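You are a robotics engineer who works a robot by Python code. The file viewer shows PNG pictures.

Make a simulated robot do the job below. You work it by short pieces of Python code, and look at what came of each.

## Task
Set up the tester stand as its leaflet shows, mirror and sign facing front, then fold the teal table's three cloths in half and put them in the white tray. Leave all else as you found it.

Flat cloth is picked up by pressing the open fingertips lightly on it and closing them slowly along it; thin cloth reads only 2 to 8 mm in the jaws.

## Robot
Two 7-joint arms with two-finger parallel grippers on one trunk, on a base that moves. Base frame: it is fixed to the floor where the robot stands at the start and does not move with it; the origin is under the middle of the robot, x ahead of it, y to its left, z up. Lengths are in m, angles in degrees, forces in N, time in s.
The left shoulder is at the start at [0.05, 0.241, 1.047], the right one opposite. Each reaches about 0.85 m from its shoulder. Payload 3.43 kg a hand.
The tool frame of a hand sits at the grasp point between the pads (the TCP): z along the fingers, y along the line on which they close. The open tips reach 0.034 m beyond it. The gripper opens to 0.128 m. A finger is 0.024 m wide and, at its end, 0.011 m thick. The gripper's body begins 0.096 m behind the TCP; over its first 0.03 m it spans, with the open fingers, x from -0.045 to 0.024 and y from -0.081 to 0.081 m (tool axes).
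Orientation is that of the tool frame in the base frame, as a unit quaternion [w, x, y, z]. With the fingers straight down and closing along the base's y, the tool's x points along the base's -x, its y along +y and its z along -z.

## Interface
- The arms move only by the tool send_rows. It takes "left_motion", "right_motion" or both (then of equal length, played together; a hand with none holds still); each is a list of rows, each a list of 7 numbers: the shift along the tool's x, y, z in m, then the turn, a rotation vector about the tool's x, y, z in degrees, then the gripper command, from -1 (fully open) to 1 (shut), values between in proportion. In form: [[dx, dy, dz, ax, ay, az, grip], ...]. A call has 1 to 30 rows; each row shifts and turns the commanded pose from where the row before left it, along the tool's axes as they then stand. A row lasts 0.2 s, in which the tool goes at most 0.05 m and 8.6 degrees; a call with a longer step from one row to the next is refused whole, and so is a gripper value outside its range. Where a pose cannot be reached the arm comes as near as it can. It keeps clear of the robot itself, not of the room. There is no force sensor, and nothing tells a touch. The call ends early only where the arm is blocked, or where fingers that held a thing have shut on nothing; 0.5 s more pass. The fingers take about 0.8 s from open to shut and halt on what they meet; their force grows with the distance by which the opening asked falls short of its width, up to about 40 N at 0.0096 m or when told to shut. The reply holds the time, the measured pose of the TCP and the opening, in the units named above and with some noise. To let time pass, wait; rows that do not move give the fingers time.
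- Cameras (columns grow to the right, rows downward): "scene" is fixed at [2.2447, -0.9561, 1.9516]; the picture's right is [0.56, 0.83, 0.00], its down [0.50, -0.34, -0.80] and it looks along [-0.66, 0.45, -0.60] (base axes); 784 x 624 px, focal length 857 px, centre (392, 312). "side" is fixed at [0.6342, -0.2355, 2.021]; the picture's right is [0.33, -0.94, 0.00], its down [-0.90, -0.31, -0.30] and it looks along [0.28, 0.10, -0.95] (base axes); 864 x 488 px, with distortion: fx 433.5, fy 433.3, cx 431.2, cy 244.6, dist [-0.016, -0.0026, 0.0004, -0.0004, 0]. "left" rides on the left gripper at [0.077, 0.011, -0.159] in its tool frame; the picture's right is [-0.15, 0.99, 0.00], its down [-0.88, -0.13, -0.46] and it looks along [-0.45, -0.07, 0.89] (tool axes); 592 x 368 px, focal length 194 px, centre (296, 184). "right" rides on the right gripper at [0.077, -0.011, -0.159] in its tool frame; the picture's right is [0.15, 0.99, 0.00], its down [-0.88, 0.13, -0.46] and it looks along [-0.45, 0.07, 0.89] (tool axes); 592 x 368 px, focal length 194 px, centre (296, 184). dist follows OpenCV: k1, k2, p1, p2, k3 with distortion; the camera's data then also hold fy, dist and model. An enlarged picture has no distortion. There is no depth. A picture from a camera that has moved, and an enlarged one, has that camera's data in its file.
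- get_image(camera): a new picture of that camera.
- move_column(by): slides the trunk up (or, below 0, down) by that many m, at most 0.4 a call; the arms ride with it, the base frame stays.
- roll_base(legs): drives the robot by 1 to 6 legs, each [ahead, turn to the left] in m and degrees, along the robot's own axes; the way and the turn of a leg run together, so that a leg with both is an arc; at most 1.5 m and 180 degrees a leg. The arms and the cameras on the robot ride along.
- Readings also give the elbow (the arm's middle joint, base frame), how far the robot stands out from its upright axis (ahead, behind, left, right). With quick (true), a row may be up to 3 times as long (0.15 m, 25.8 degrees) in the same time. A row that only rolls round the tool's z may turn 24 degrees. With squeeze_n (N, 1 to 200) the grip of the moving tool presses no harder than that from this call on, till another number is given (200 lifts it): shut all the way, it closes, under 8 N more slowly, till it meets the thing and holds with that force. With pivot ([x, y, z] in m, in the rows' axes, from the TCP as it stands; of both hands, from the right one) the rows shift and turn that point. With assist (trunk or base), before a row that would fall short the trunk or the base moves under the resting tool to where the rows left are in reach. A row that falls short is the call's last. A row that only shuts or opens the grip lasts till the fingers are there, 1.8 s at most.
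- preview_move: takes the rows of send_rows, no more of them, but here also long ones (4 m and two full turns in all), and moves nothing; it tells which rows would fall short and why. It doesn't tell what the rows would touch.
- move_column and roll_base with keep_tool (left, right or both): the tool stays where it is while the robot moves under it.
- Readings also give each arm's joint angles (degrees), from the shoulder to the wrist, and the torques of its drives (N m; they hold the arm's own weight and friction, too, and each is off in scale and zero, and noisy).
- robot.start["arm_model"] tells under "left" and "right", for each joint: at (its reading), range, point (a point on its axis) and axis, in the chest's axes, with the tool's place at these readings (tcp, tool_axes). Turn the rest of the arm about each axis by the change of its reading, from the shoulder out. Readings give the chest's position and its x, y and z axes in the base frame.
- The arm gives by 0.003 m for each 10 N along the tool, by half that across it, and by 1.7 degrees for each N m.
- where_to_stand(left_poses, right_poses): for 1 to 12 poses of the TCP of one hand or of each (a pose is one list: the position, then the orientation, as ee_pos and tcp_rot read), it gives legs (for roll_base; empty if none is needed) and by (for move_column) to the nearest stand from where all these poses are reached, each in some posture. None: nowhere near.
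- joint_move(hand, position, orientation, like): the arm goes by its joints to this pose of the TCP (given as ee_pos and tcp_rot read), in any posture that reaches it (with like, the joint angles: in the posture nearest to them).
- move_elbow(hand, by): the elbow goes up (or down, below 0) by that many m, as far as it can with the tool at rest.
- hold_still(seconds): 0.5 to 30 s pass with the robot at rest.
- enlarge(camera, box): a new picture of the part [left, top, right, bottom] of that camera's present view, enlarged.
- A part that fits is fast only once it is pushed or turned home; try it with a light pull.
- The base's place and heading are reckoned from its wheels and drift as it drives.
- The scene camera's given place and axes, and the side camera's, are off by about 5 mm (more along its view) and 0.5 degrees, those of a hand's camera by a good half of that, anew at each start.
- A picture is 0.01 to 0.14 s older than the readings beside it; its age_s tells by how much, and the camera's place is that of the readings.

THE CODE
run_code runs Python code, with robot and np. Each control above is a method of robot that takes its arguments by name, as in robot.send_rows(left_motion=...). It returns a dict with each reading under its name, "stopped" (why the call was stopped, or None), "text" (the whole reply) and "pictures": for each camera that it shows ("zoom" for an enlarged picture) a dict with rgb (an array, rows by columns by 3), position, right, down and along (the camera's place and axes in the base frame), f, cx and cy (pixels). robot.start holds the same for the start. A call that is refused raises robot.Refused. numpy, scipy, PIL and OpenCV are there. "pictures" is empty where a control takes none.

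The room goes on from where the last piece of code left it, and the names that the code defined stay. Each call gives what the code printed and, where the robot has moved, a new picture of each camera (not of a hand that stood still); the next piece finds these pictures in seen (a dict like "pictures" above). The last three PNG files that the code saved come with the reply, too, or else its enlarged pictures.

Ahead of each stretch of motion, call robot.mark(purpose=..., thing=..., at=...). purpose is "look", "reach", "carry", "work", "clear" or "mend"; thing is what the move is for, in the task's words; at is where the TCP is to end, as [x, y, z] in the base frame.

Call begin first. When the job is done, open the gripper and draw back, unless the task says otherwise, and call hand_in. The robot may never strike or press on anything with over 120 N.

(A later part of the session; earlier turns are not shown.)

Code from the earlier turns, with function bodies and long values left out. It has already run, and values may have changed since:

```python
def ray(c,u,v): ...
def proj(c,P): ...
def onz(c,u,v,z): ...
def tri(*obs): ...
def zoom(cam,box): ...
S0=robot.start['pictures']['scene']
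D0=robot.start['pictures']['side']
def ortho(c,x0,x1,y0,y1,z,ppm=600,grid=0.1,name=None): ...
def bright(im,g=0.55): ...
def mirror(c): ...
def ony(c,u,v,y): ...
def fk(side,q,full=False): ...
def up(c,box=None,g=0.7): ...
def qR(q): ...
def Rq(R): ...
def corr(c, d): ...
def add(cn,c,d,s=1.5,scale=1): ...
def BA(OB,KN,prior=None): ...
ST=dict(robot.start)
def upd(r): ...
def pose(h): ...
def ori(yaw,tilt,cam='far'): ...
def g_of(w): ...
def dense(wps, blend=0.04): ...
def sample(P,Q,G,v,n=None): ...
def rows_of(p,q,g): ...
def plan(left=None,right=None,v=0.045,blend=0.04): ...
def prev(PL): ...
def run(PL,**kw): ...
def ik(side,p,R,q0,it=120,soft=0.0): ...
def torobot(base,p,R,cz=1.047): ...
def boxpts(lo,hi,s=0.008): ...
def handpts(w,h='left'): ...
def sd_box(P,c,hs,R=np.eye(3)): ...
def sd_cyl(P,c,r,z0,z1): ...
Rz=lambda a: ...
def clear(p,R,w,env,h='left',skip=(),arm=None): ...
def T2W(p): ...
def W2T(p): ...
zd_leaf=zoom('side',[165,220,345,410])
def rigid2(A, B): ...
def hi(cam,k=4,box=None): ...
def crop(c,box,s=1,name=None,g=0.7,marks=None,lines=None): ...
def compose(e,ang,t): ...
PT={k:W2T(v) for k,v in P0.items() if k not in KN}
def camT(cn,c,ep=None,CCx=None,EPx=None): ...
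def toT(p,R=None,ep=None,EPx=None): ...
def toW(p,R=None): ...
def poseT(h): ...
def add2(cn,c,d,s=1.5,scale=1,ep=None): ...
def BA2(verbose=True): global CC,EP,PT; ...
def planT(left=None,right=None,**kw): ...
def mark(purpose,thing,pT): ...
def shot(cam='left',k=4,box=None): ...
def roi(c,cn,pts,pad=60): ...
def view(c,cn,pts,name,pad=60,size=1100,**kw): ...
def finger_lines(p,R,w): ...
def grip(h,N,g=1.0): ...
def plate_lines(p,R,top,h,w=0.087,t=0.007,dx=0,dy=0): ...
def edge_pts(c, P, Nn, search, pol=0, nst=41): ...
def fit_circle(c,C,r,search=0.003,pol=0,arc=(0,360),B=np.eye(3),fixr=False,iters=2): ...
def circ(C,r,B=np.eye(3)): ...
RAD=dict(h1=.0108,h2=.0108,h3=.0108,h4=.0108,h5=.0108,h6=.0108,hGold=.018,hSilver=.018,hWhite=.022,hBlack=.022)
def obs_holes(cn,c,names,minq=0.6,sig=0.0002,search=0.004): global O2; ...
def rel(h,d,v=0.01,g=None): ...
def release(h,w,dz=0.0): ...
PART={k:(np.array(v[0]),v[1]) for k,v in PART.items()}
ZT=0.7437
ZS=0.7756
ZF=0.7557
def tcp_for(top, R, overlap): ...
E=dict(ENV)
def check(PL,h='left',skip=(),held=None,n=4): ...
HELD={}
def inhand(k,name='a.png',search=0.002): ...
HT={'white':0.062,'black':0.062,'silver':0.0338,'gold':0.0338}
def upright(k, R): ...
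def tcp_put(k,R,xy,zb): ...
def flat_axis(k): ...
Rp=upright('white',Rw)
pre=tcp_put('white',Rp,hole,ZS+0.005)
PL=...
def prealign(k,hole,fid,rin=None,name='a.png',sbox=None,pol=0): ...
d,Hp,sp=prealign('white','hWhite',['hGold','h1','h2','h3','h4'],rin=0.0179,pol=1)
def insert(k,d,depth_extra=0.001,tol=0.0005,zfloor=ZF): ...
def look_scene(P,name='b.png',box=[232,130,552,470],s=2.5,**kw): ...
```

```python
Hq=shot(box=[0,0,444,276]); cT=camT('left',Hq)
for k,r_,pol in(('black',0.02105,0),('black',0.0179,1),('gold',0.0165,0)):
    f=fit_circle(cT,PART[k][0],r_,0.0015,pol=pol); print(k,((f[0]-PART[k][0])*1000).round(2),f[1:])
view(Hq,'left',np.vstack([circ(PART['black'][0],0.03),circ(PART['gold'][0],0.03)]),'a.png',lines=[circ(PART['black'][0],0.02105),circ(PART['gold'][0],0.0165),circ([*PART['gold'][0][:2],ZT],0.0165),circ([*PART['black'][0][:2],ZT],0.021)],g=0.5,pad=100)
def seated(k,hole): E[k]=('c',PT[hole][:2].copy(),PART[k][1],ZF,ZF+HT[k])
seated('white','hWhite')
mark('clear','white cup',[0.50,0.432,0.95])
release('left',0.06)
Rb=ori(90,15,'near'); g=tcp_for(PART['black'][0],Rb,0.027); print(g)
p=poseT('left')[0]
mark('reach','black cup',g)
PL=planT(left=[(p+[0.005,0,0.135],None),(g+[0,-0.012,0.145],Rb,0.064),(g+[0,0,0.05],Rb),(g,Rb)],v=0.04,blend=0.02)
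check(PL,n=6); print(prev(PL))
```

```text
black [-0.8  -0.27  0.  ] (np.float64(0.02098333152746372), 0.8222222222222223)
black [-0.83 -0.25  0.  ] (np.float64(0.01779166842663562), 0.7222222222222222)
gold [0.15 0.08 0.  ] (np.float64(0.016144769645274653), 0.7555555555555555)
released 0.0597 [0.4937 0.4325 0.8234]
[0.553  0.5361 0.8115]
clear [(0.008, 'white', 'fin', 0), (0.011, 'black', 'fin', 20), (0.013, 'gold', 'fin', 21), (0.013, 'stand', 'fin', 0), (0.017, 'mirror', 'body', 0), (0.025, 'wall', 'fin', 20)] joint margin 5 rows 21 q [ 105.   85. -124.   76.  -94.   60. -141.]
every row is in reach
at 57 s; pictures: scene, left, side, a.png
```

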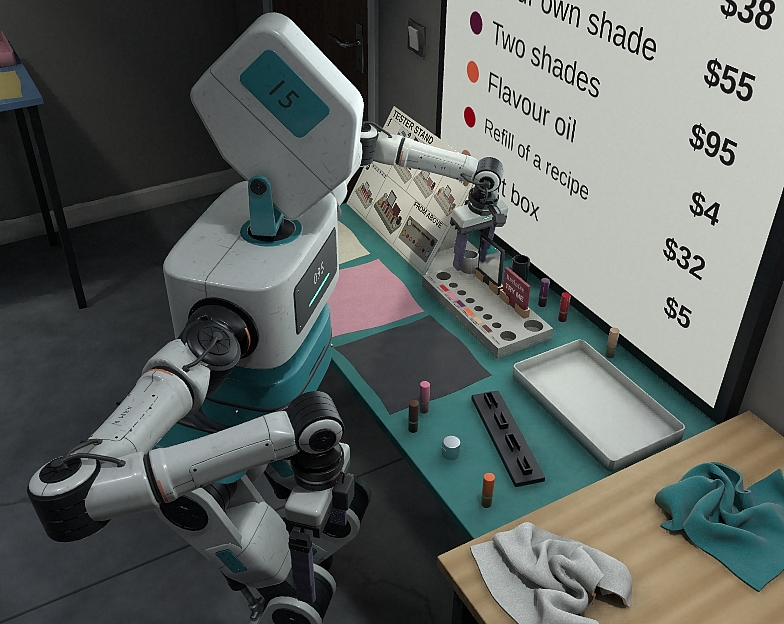

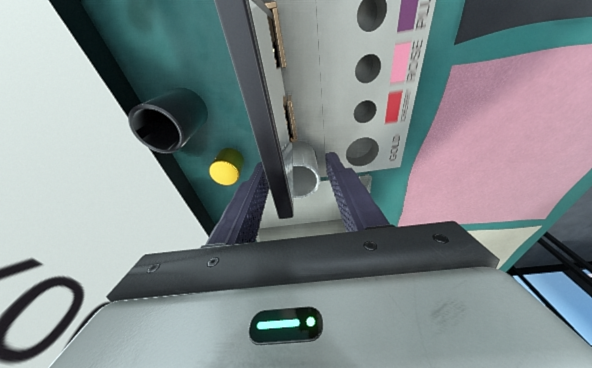

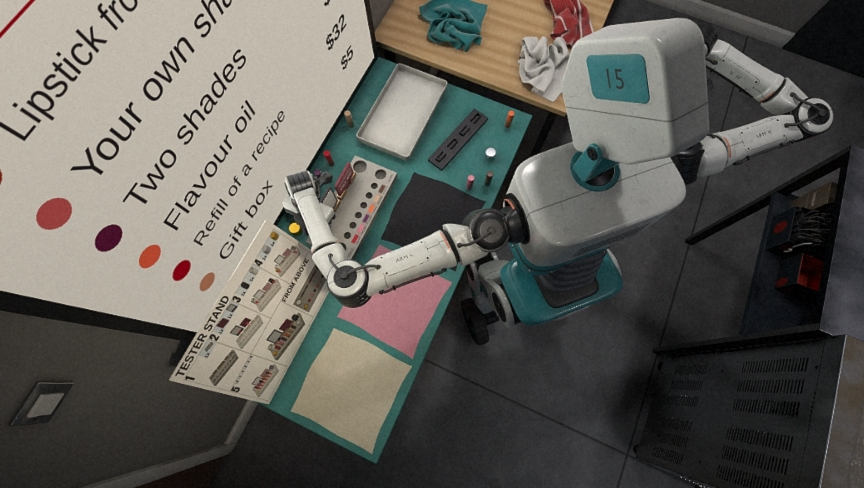

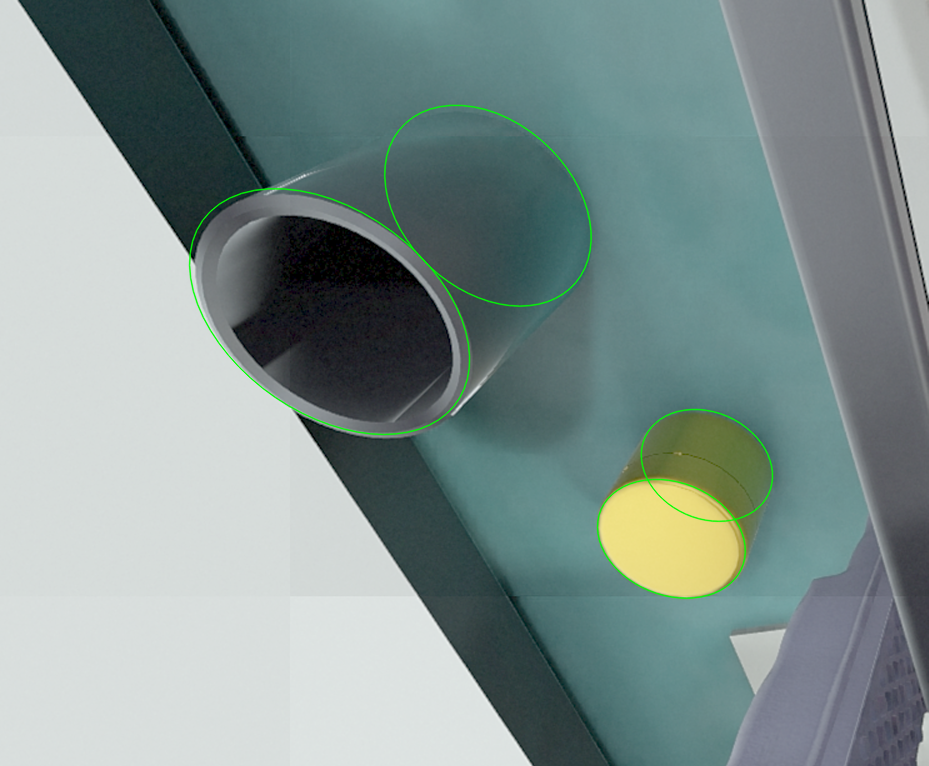

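```python
PART['black']=(np.array([0.5522,0.5410,0.8057]),0.02105); g=tcp_for(PART['black'][0],Rb,0.027)
PL=planT(left=[(p+[0.005,0,0.135],None),(g+[0,-0.012,0.145],Rb,0.062),(g+[0,0,0.05],Rb),(g,Rb)],v=0.04,blend=0.02)
run(PL); grip('left',15)
def inhand(k,rin=None,pol=0,name='a.png',search=0.0015):
    top,r=PART[k]; pT,RT=poseT('left'); c=shot(box=[222,46,370,230]); cT=camT('left',c)
    g0=top-RT[:,1]*((top-pT)@RT[:,1]-0.0006); g0[2]=top[2]
    f=fit_circle(cT,g0,rin or r,search,pol=pol); print('in hand fit',((f[0]-top)*1000).round(2),'r %.2f q %.2f'%(f[1]*1000,f[2]),'tool',(RT.T@(f[0]-pT)*1000).round(2))
    HELD[k]=(RT.T@(f[0]-pT),RT.T@np.array([0,0,1.])); flat_axis(k)
    view(c,'left',np.vstack([circ(top,r+0.008),circ([*top[:2],ZT],r+0.008)]),name,lines=[circ(f[0],f[1]),circ(f[0]*[1,1,0]+[0,0,ZT],r)],size=800,g=0.55); return c
Hc=inhand('black',0.0179,0)
def hand_lines(p,R,h='left'):
    L=[]
    for lo,hi_ in(([-0.024,-0.081,-0.155],[0.024,0.081,-0.096]),([-0.045,-0.022,-0.145],[-0.02,0.022,-0.096])):
        for z in(lo[2],hi_[2]): L.append(np.array([[lo[0],lo[1],z],[hi_[0],lo[1],z],[hi_[0],hi_[1],z],[lo[0],hi_[1],z],[lo[0],lo[1],z]])@R.T+p)
    for c,r in(([0.088,0.011,-0.172],0.026),([0,0,-0.236],0.05)):
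        for B in(np.eye(3),np.eye(3)[:,[0,2,1]],np.eye(3)[:,[1,2,0]]): L.append(circ(p+R@np.array(c),r,B))
    return L
pT,RT=poseT('left')
c=zoom('scene',[430,150,600,290]);crop(camT('scene',c),[0,0,784,624],1.3,'b.png',lines=hand_lines(pT,RT))
u,v=proj(camT('side',D0),pT+RT@[0,0,-0.17]); c=zoom('side',[u-90,v-45,u+90,v+57]);crop(camT('side',c),[0,0,864,488],1.3,'c.png',lines=hand_lines(pT,RT));
```

```text
left n 21 err mm [-0.8  0.1  0.2] deg [ 0.2  -0.15 -0.12] w 0.0629 q [96.7, 85.5, -114.5, 76.5, -95.0, 60.6, -141.0] chest z 1.1299
grip left 0.0412 t 64.3
in hand fit [-0.29  0.57  0.  ] r 17.83 q 0.87 tool [-3.72 -0.21  7.74]
at 64 s; pictures: scene, left, side, a.png, b.png, c.png
```

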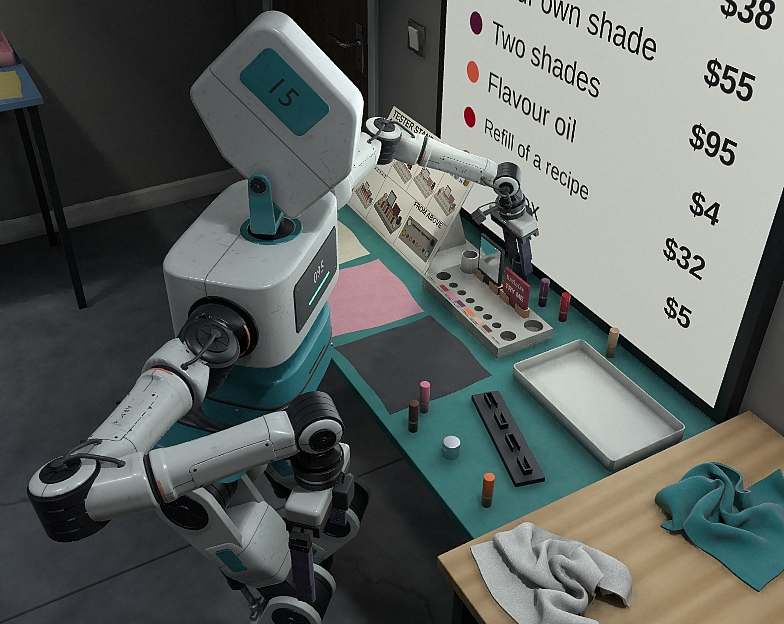

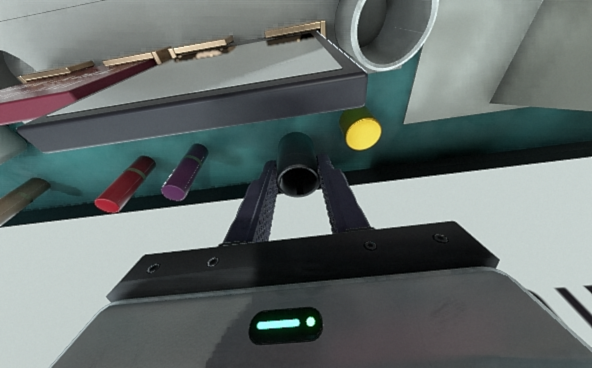

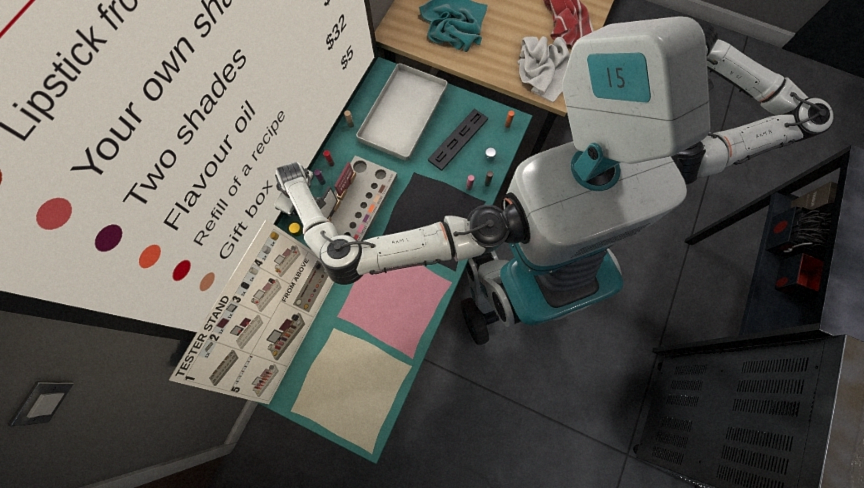

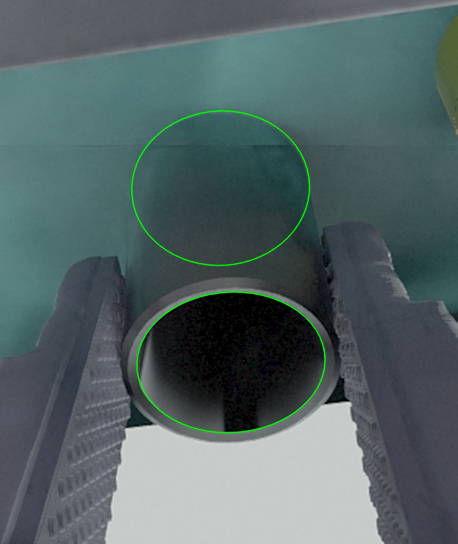

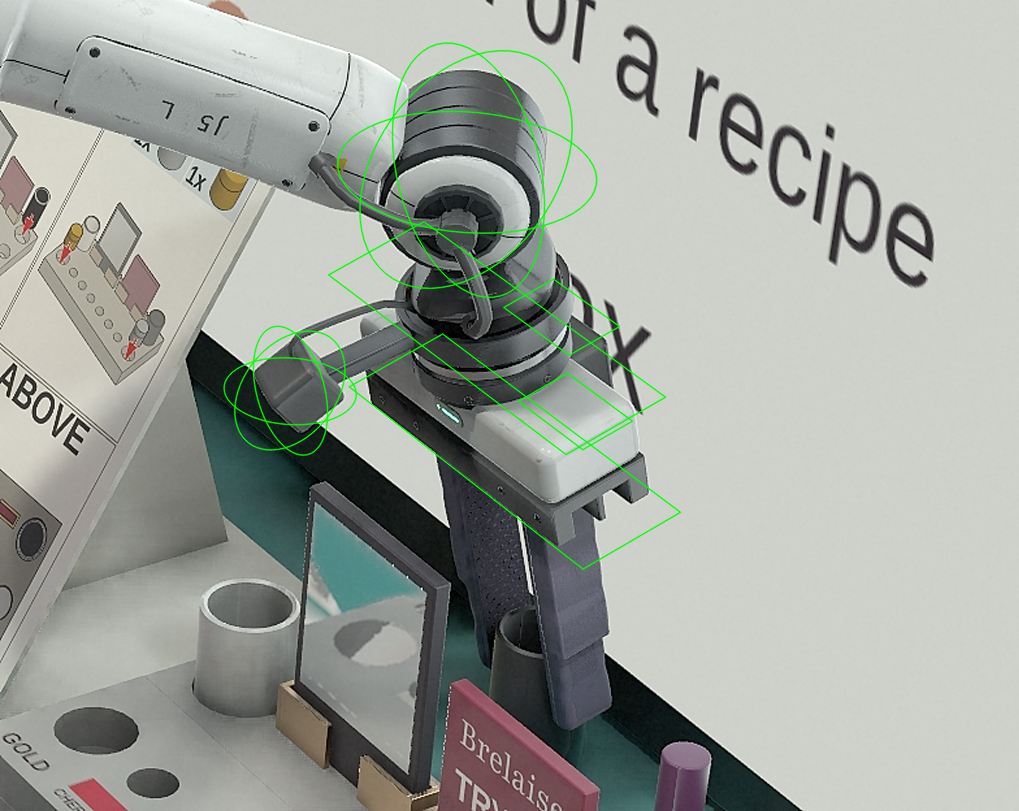

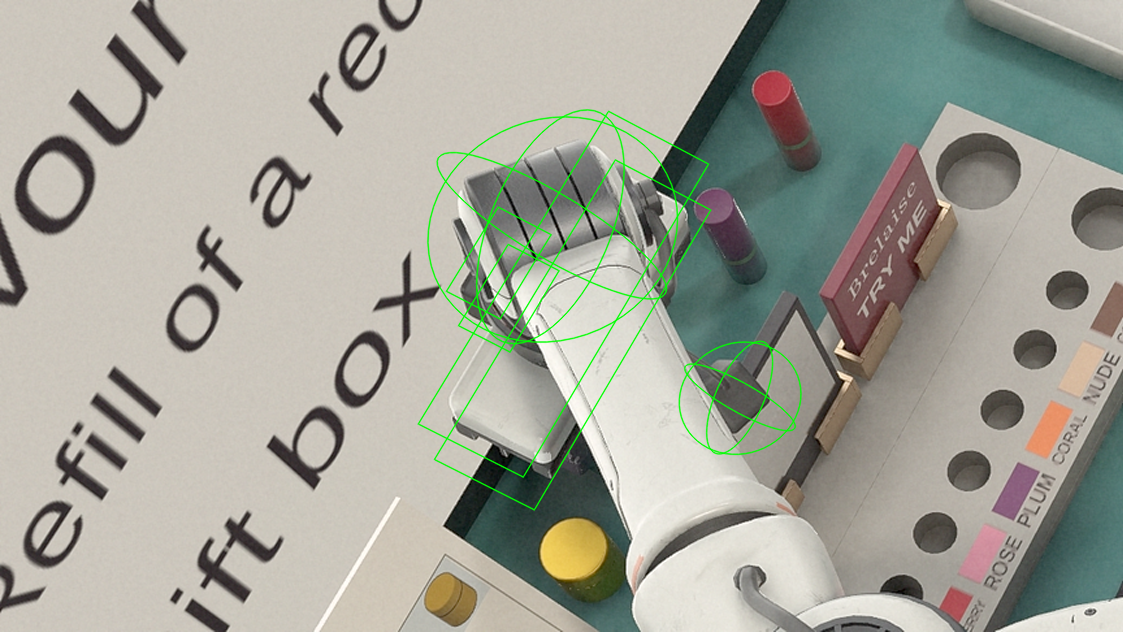

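```python
def handpts(w,h='left'):
    sy=0.011 if h=='left' else -0.011; L=[]
    for s in(-1,1):
        for (z0,z1,t_) in((0.007,0.034,0.0115),(-0.11,0.007,0.018)):
            b=boxpts([-0.012,w/2,z0],[0.012,w/2+t_,z1],0.006); b[:,1]*=s; L.append(b)
    fin=np.vstack(L)
    body=np.vstack([boxpts([-0.024,-0.072,-0.14],[0.024,0.072,-0.096]),boxpts([-0.045,-0.02,-0.14],[-0.02,0.02,-0.096])])
    sph=[([0.086,sy,-0.170],0.022),([0.055,sy,-0.165],0.012),([0,0,-0.16],0.037),([0,0,-0.195],0.04),([0,0,-0.236],0.047)]
    return fin,body,sph
Rp=upright('black',ori(150,15,'near')); hole=PT['hBlack']
pre=tcp_put('black',Rp,hole,ZS+0.005); p=poseT('left')[0]
mark('carry','black cup',tcp_put('black',Rp,hole,ZF))
PL=planT(left=[(p+[0,-0.004,0.112],None),([0.70,0.505,0.935],ori(125,15,'near')),(pre+[0.008,0.005,0.06],Rp),(pre,Rp)],v=0.04,blend=0.025)
check(PL,skip=('black',),held=(HELD['black'],0.021,0.062),n=7); print(prev(PL))
```

```text
clear [(0.006, 'H:stand', 'held', 14), (0.01, 'H:sign', 'held', 11), (0.015, 'sign', 'fin', 14), (0.019, 'H:wall', 'held', 0), (0.022, 'gold', 'fin', 0), (0.025, 'wall', 'fin', 0), (0.034, 'H:gold', 'held', 1), (0.038, 'stand', 'fin', 14), (0.04, 'mirror', 'sph0', 0)] joint margin 21 rows 14 q [  96.   58. -108.   85.  -97.   87.  -47.]
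every row is in reach
at 64 s; pictures: scene, side
```

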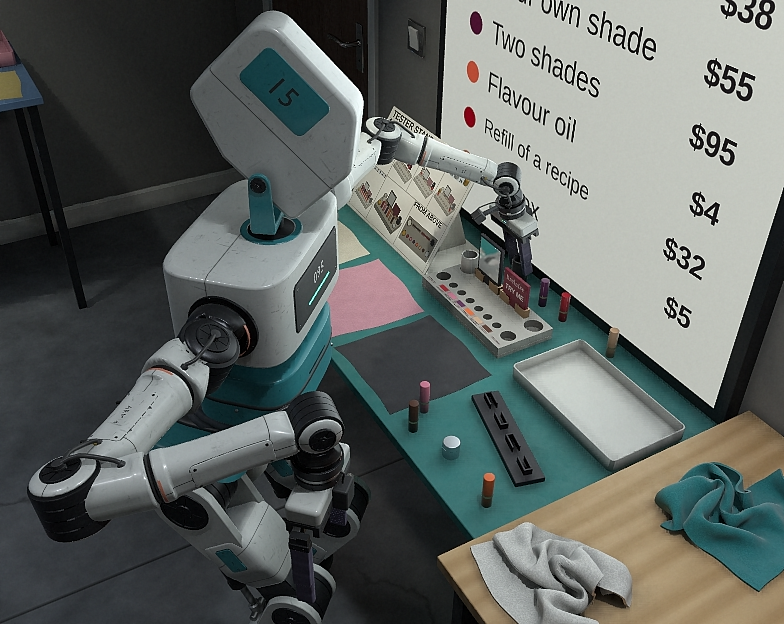

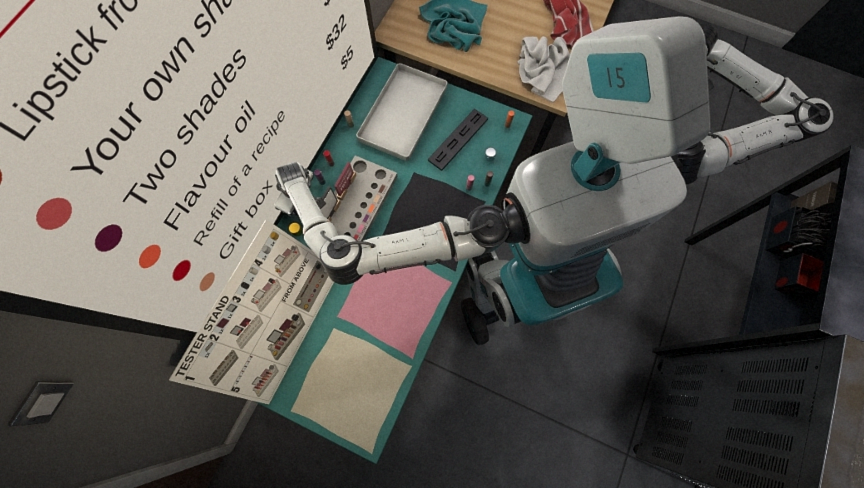

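```python
PL=planT(left=[(p+[0,-0.004,0.112],None),([0.745,0.505,0.935],ori(125,15,'near')),(pre+[0.012,0.005,0.055],Rp),(pre,Rp)],v=0.04,blend=0.025)
check(PL,skip=('black',),held=(HELD['black'],0.021,0.062),n=4)
run(PL)
d,Hp,sp=prealign('black','hBlack',['hSilver','h6','h5','h4'],rin=0.0179)
```

```text
clear [(0.006, 'H:stand', 'held', 14), (0.014, 'H:sign', 'held', 14), (0.015, 'sign', 'fin', 14), (0.019, 'H:wall', 'held', 0), (0.022, 'gold', 'fin', 0), (0.025, 'wall', 'fin', 0)] joint margin 22 rows 14 q [  96.   58. -108.   85.  -97.   87.  -47.]
left n 14 err mm [-0.2 -1.   0.5] deg [-0.16 -0.02 -0.34] w 0.0412 q [95.8, 58.1, -107.8, 85.5, -97.0, 87.6, -47.3] chest z 1.129
 fid hSilver [-0.23  0.3 ] q 1.00
 fid h6 [-0.19  0.31] q 1.00
 fid h5 [-0.22  0.33] q 1.00
 fid h4 [-0.4   0.36] q 1.00
 held top moved [-0.46 -0.42  0.  ] r 17.78 q 1.00
 bottom [0.7512 0.4311 0.7811] to hole mm [-0.17  1.5  -5.58] axis [-0.04  0.16]
at 68 s; pictures: scene, left, side, a.png, b.png
```

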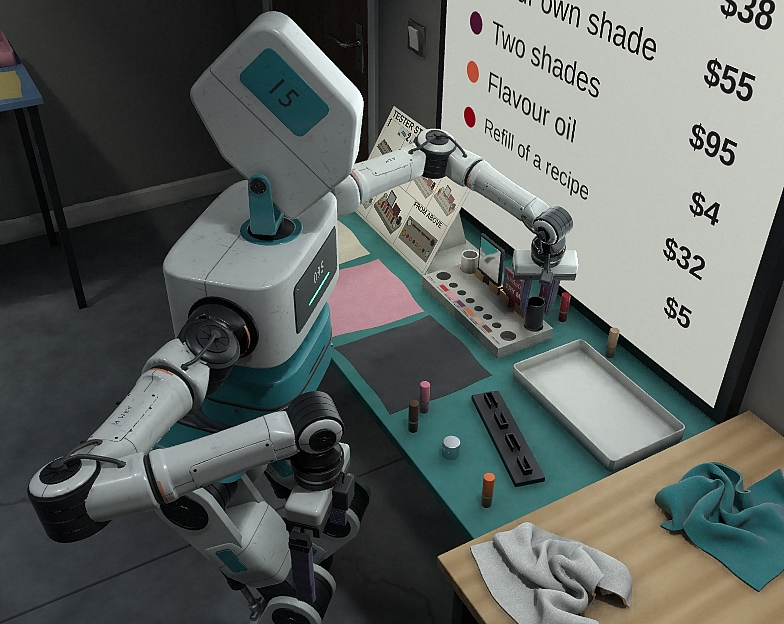

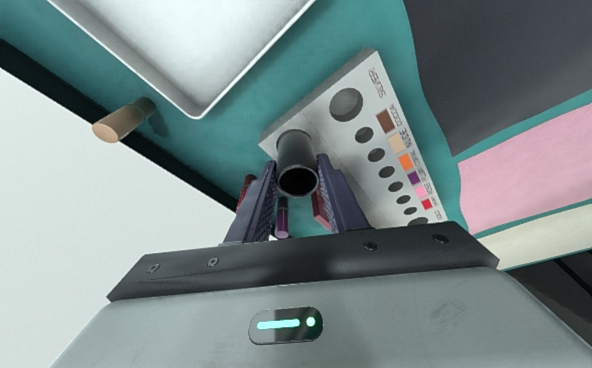

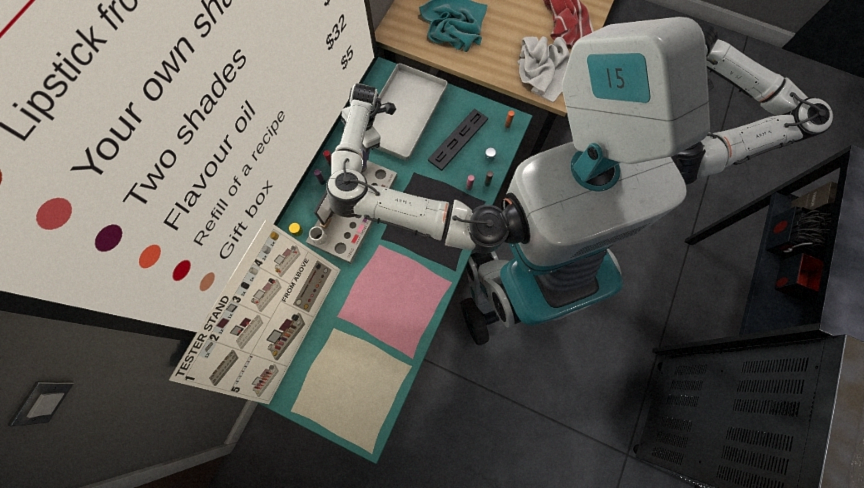

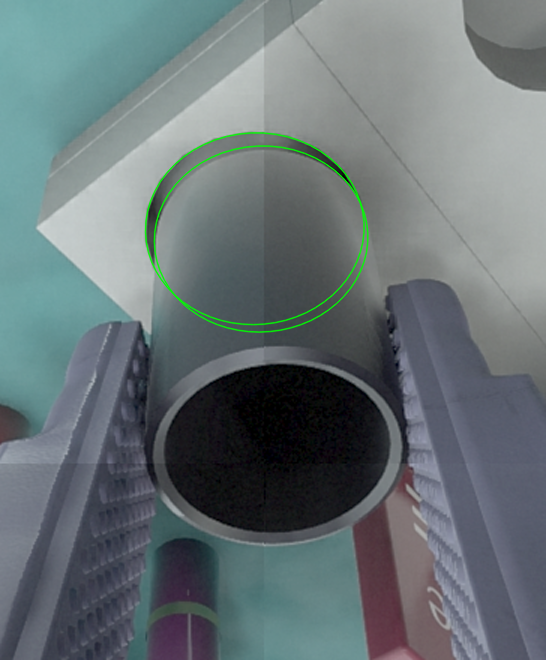

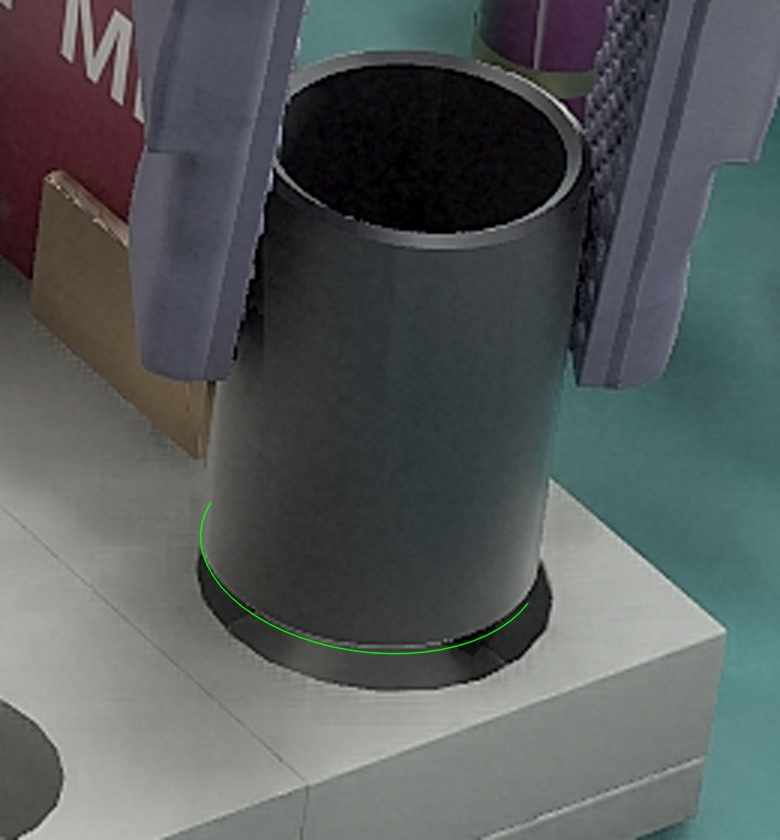

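```python
insert('black',d+[0.0001,0.0001,0],depth_extra=0.0015); look_scene(PT['hBlack']+[0,0,0.02],lines=[circ([*PT['hBlack'][:2],ZF+0.062],0.021)]);
```

```text
left n 3 err mm [ 0.1  0.2 -0.4] deg [ 0.01 -0.02  0.14] w 0.0412 q [95.3, 57.8, -107.8, 84.8, -97.1, 87.1, -47.5] chest z 1.129
 residual [-0.15 -0.21  0.  ]
left n 6 err mm [ 0.7 -0.   1.6] deg [-0.14 -0.07  0.01] w 0.0412 q [92.8, 57.1, -108.2, 83.7, -97.8, 84.5, -47.3] chest z 1.1291
 bottom now [0.7519 0.4326 0.7558] floor 0.7557
at 71 s; pictures: scene, left, side, b.png
```

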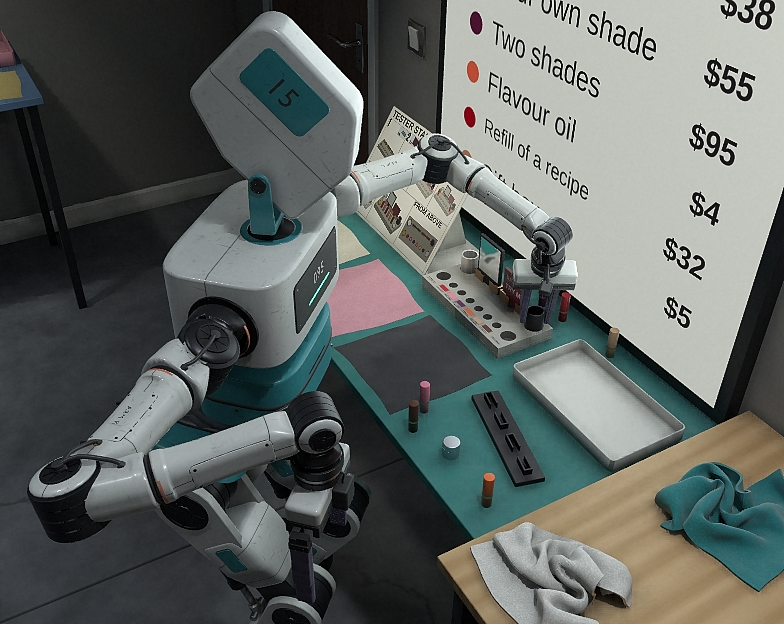

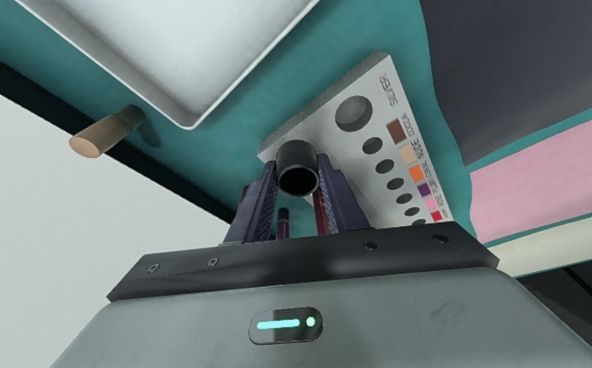

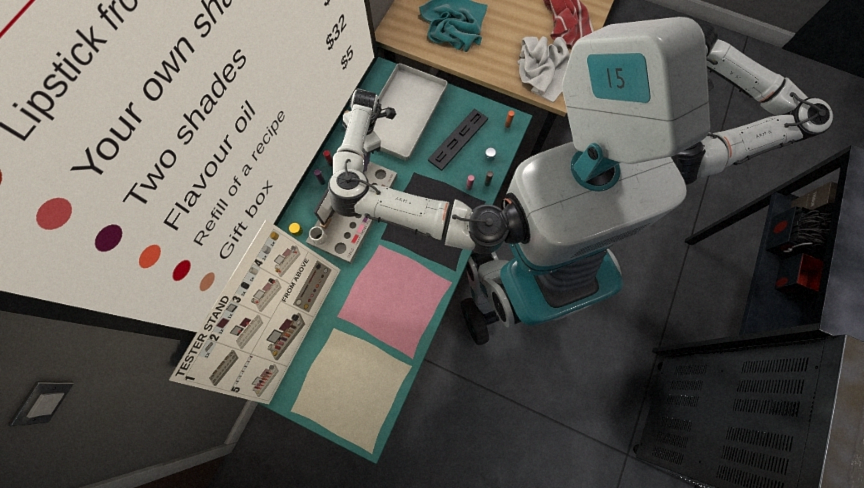

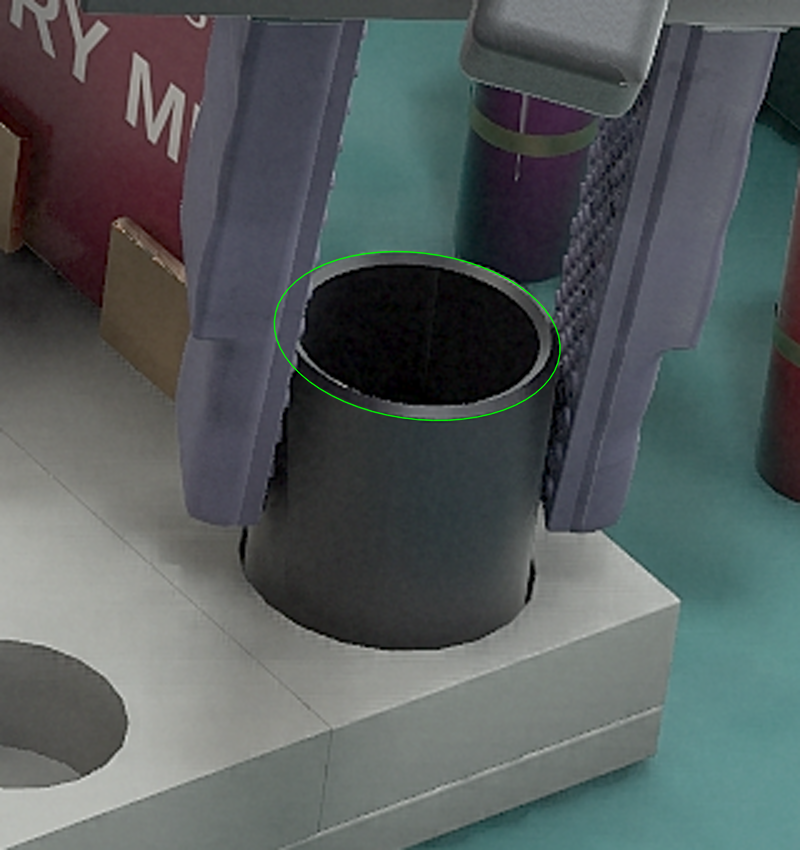

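```python
seated('black','hBlack')
mark('clear','black cup',[0.76,0.425,0.89])
release('left',0.056,0.001)
Rs=ori(135,0,'near'); g=tcp_for(PART['silver'][0],Rs,0.0115); p=poseT('left')[0]
mark('reach','silver jar',g)
PL=planT(left=[(p+[0.006,-0.003,0.07],None),(g+[0,0,0.08],Rs,0.052),(g,Rs)],v=0.04,blend=0.025)
check(PL,n=6); print(prev(PL))
run(PL); grip('left',15)
Hc=inhand('silver',0.016)
```

```text
released 0.0563 [0.7555 0.4306 0.8242]
clear [(0.006, 'black', 'fin', 0), (0.009, 'silver', 'fin', 15), (0.013, 'stand', 'fin', 0), (0.016, 'sign', 'fin', 0), (0.043, 'cocoa', 'fin', 14), (0.05, 'rack', 'fin', 15)] joint margin 22 rows 15 q [  87.   20. -104.  105.  -97.   77.   -4.]
every row is in reach
left n 15 err mm [ 1.  -0.8 -2. ] deg [0.3  0.11 0.11] w 0.0534 q [86.6, 19.0, -104.0, 104.1, -97.1, 76.5, -3.5] chest z 1.1307
grip left 0.0331 t 77.7
in hand fit [-0.08  0.07  0.  ] r 15.93 q 0.73 tool [-1.13  0.23 20.31]
at 78 s; pictures: scene, left, side, a.png
```

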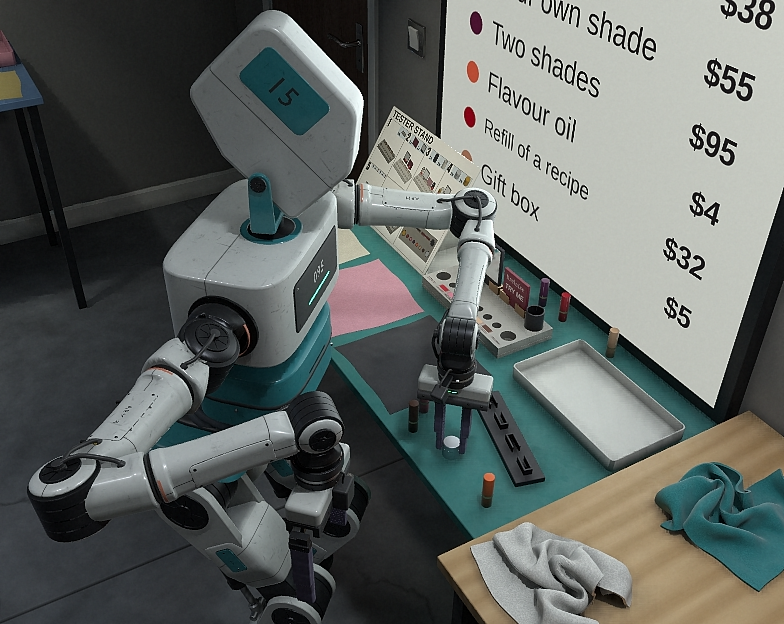

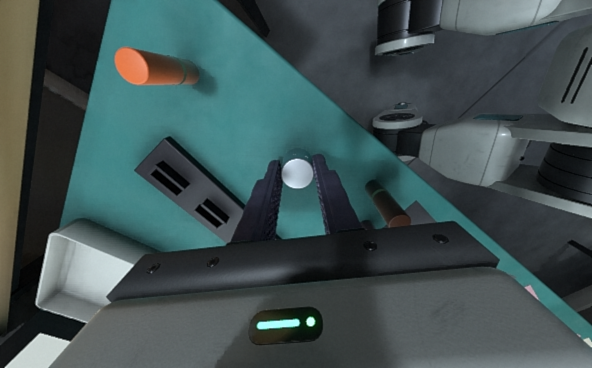

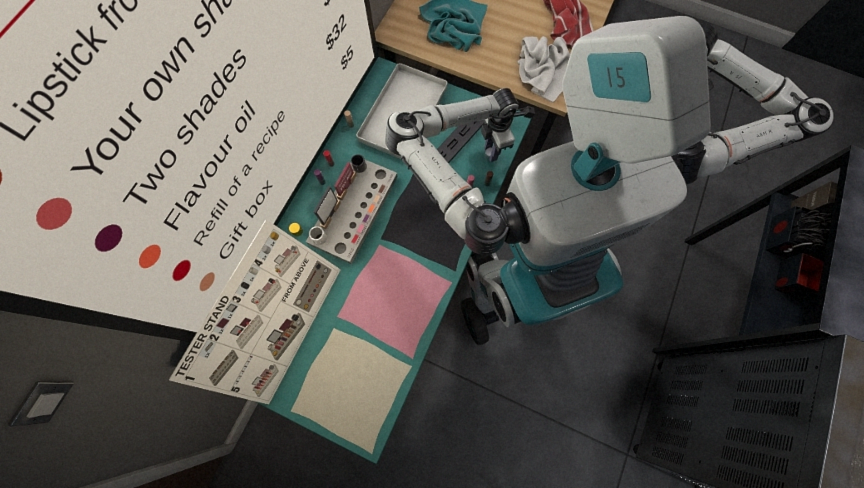

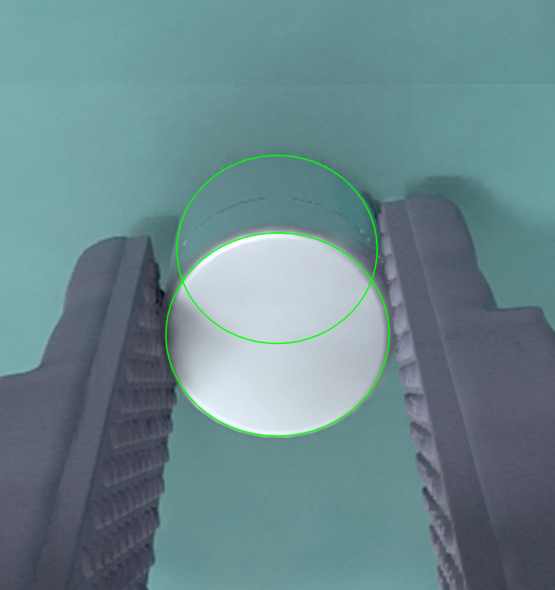

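```python
Rp=upright('silver',ori(135,0,'near')); hole=PT['hSilver']
pre=tcp_put('silver',Rp,hole,ZS+0.005); p=poseT('left')[0]
mark('carry','silver jar',tcp_put('silver',Rp,hole,ZF))
PL=planT(left=[(p+[0,0,0.085],None),(pre+[0.003,-0.003,0.04],Rp),(pre,Rp)],v=0.04,blend=0.025)
check(PL,skip=('silver',),held=(HELD['silver'],0.0165,0.034),n=4)
run(PL)
d,Hp,sp=prealign('silver','hSilver',['h6','h5','h4','h3'],rin=0.016)
```

```text
clear [(0.005, 'H:stand', 'held', 13), (0.026, 'black', 'fin', 13), (0.026, 'stand', 'fin', 13), (0.035, 'H:black', 'held', 13), (0.049, 'H:tray', 'held', 9), (0.052, 'cocoa', 'fin', 0)] joint margin 29 rows 13 q [  92.   70. -104.  101.  -92.   79.  -59.]
left n 13 err mm [-0.3  0.7 -1.1] deg [-0.09  0.11 -0.04] w 0.0331 q [91.6, 70.0, -103.1, 100.8, -91.9, 78.7, -58.9] chest z 1.1311
 fid h4 [-0.27  0.14] q 1.00
 fid h3 [-0.39  0.17] q 0.83
 held top moved [ 0.14 -0.07  0.  ] r 15.97 q 0.87
 bottom [0.7539 0.3609 0.7795] to hole mm [ 0.13 -0.41 -3.94] axis [0.11 0.1 ]
at 81 s; pictures: scene, left, side, a.png, b.png
```

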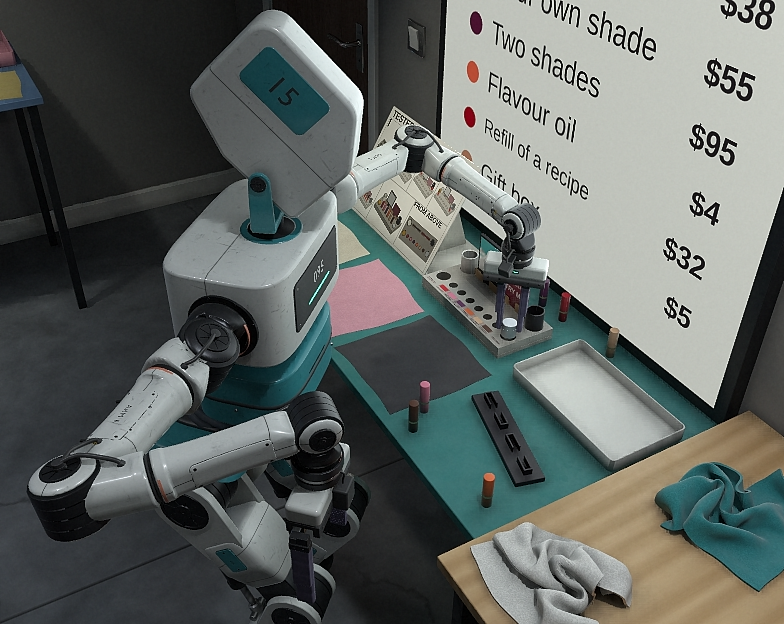

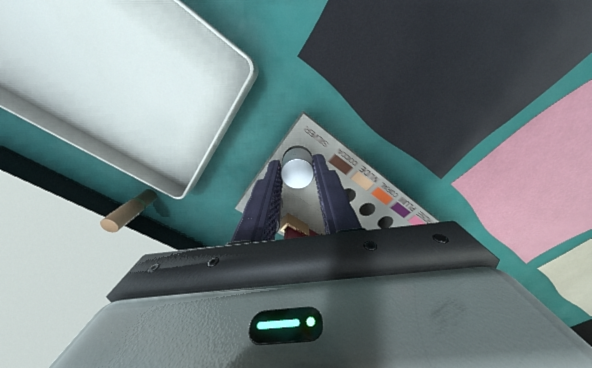

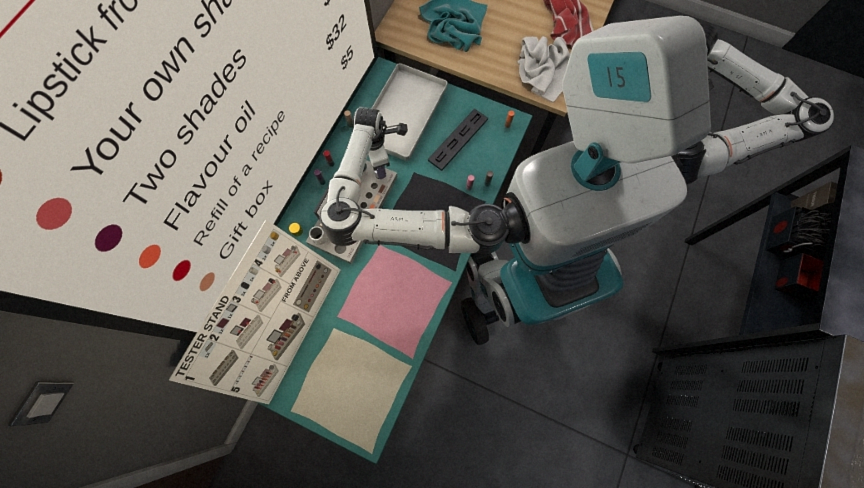

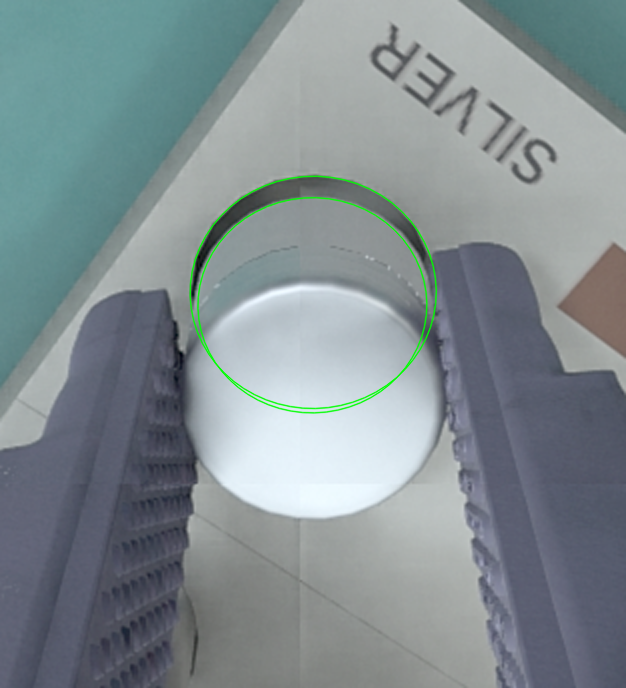

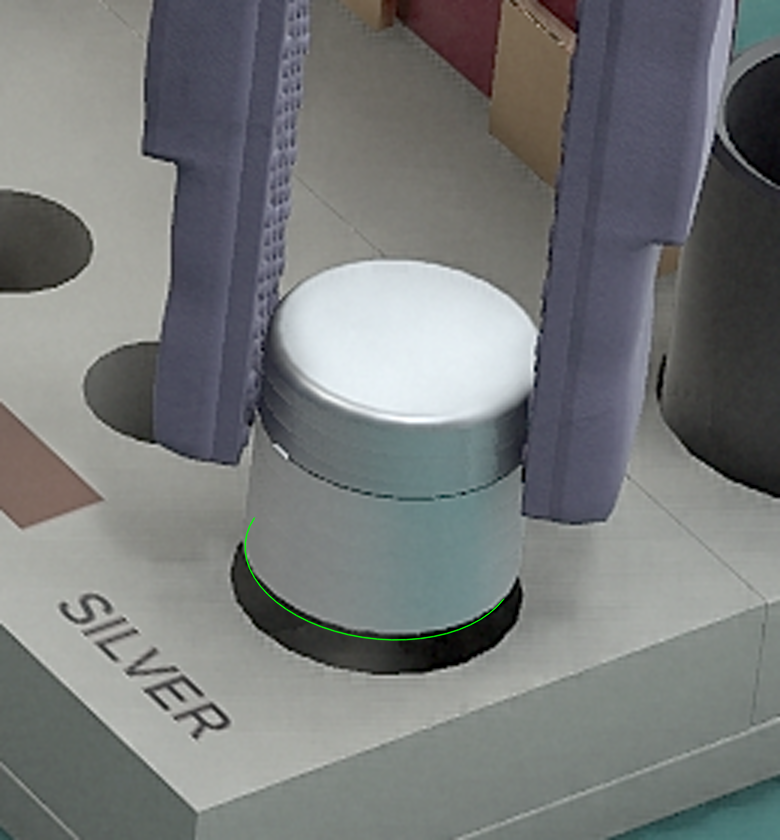

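```python
def insert(k,d,depth_extra=0.001,zfloor=ZF):
    p0,R=poseT('left'); lb=HELD[k][0]-HELD[k][1]*HT[k]; want=p0+R@lb+[d[0],d[1],0]; gap=-d[2]
    if np.hypot(d[0],d[1])>0.0007:
        run(planT(left=[(p0+[d[0],d[1],-max(gap-0.0018,0.0005)],None)],v=0.004,blend=0))
    p,R2=poseT('left'); e=want-(p+R2@lb); e[2]=0; print(' residual',(e*1000).round(2))
    down=(p+R2@lb)[2]-zfloor+depth_extra
    run(planT(left=[(p+e-[0,0,0.001],None),(p+e-[0,0,down],None)],v=0.006,blend=0))
    p,R2=poseT('left'); print(' bottom now',p+R2@lb,'floor',zfloor)
insert('silver',d,depth_extra=-0.0005); look_scene(PT['hSilver']+[0,0,0.01],lines=[circ([*PT['hSilver'][:2],ZF+0.0338],0.0165)])
seated('silver','hSilver')
# leaflet's right edge, from both fixed cameras
cs=camT('scene',zoom('scene',[410,150,500,290])); cd=camT('side',zd_leaf)
print(tri((camT('scene',S0),476,165),(camT('side',D0),270,221)),tri((camT('scene',S0),423,276),(camT('side',D0),340,268)))
L=[np.array([[0.434,0.3335,0.7434],[0.434,0.4765,1.0206]])]
crop(cs,[0,0,784,624],1.3,'a.png',lines=L); crop(camT('side',zoom('side',[240,205,384,286])),[0,0,864,488],1.2,'c.png',lines=L);
```

```text
residual [ 0.13 -0.41  0.  ]
left n 6 err mm [ 0.4 -0.2  0.2] deg [ 0.   -0.    0.15] w 0.0331 q [88.8, 69.1, -103.9, 99.9, -93.3, 75.5, -58.6] chest z 1.1311
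 bottom now [0.7544 0.3603 0.7564] floor 0.7557
(array([0.43  , 0.4704, 1.022 ]), np.float64(0.001255859208445241)) (array([0.4336, 0.3364, 0.7531]), np.float64(0.002499736070586393))
at 82 s; pictures: scene, left, side, b.png, a.png, c.png
```

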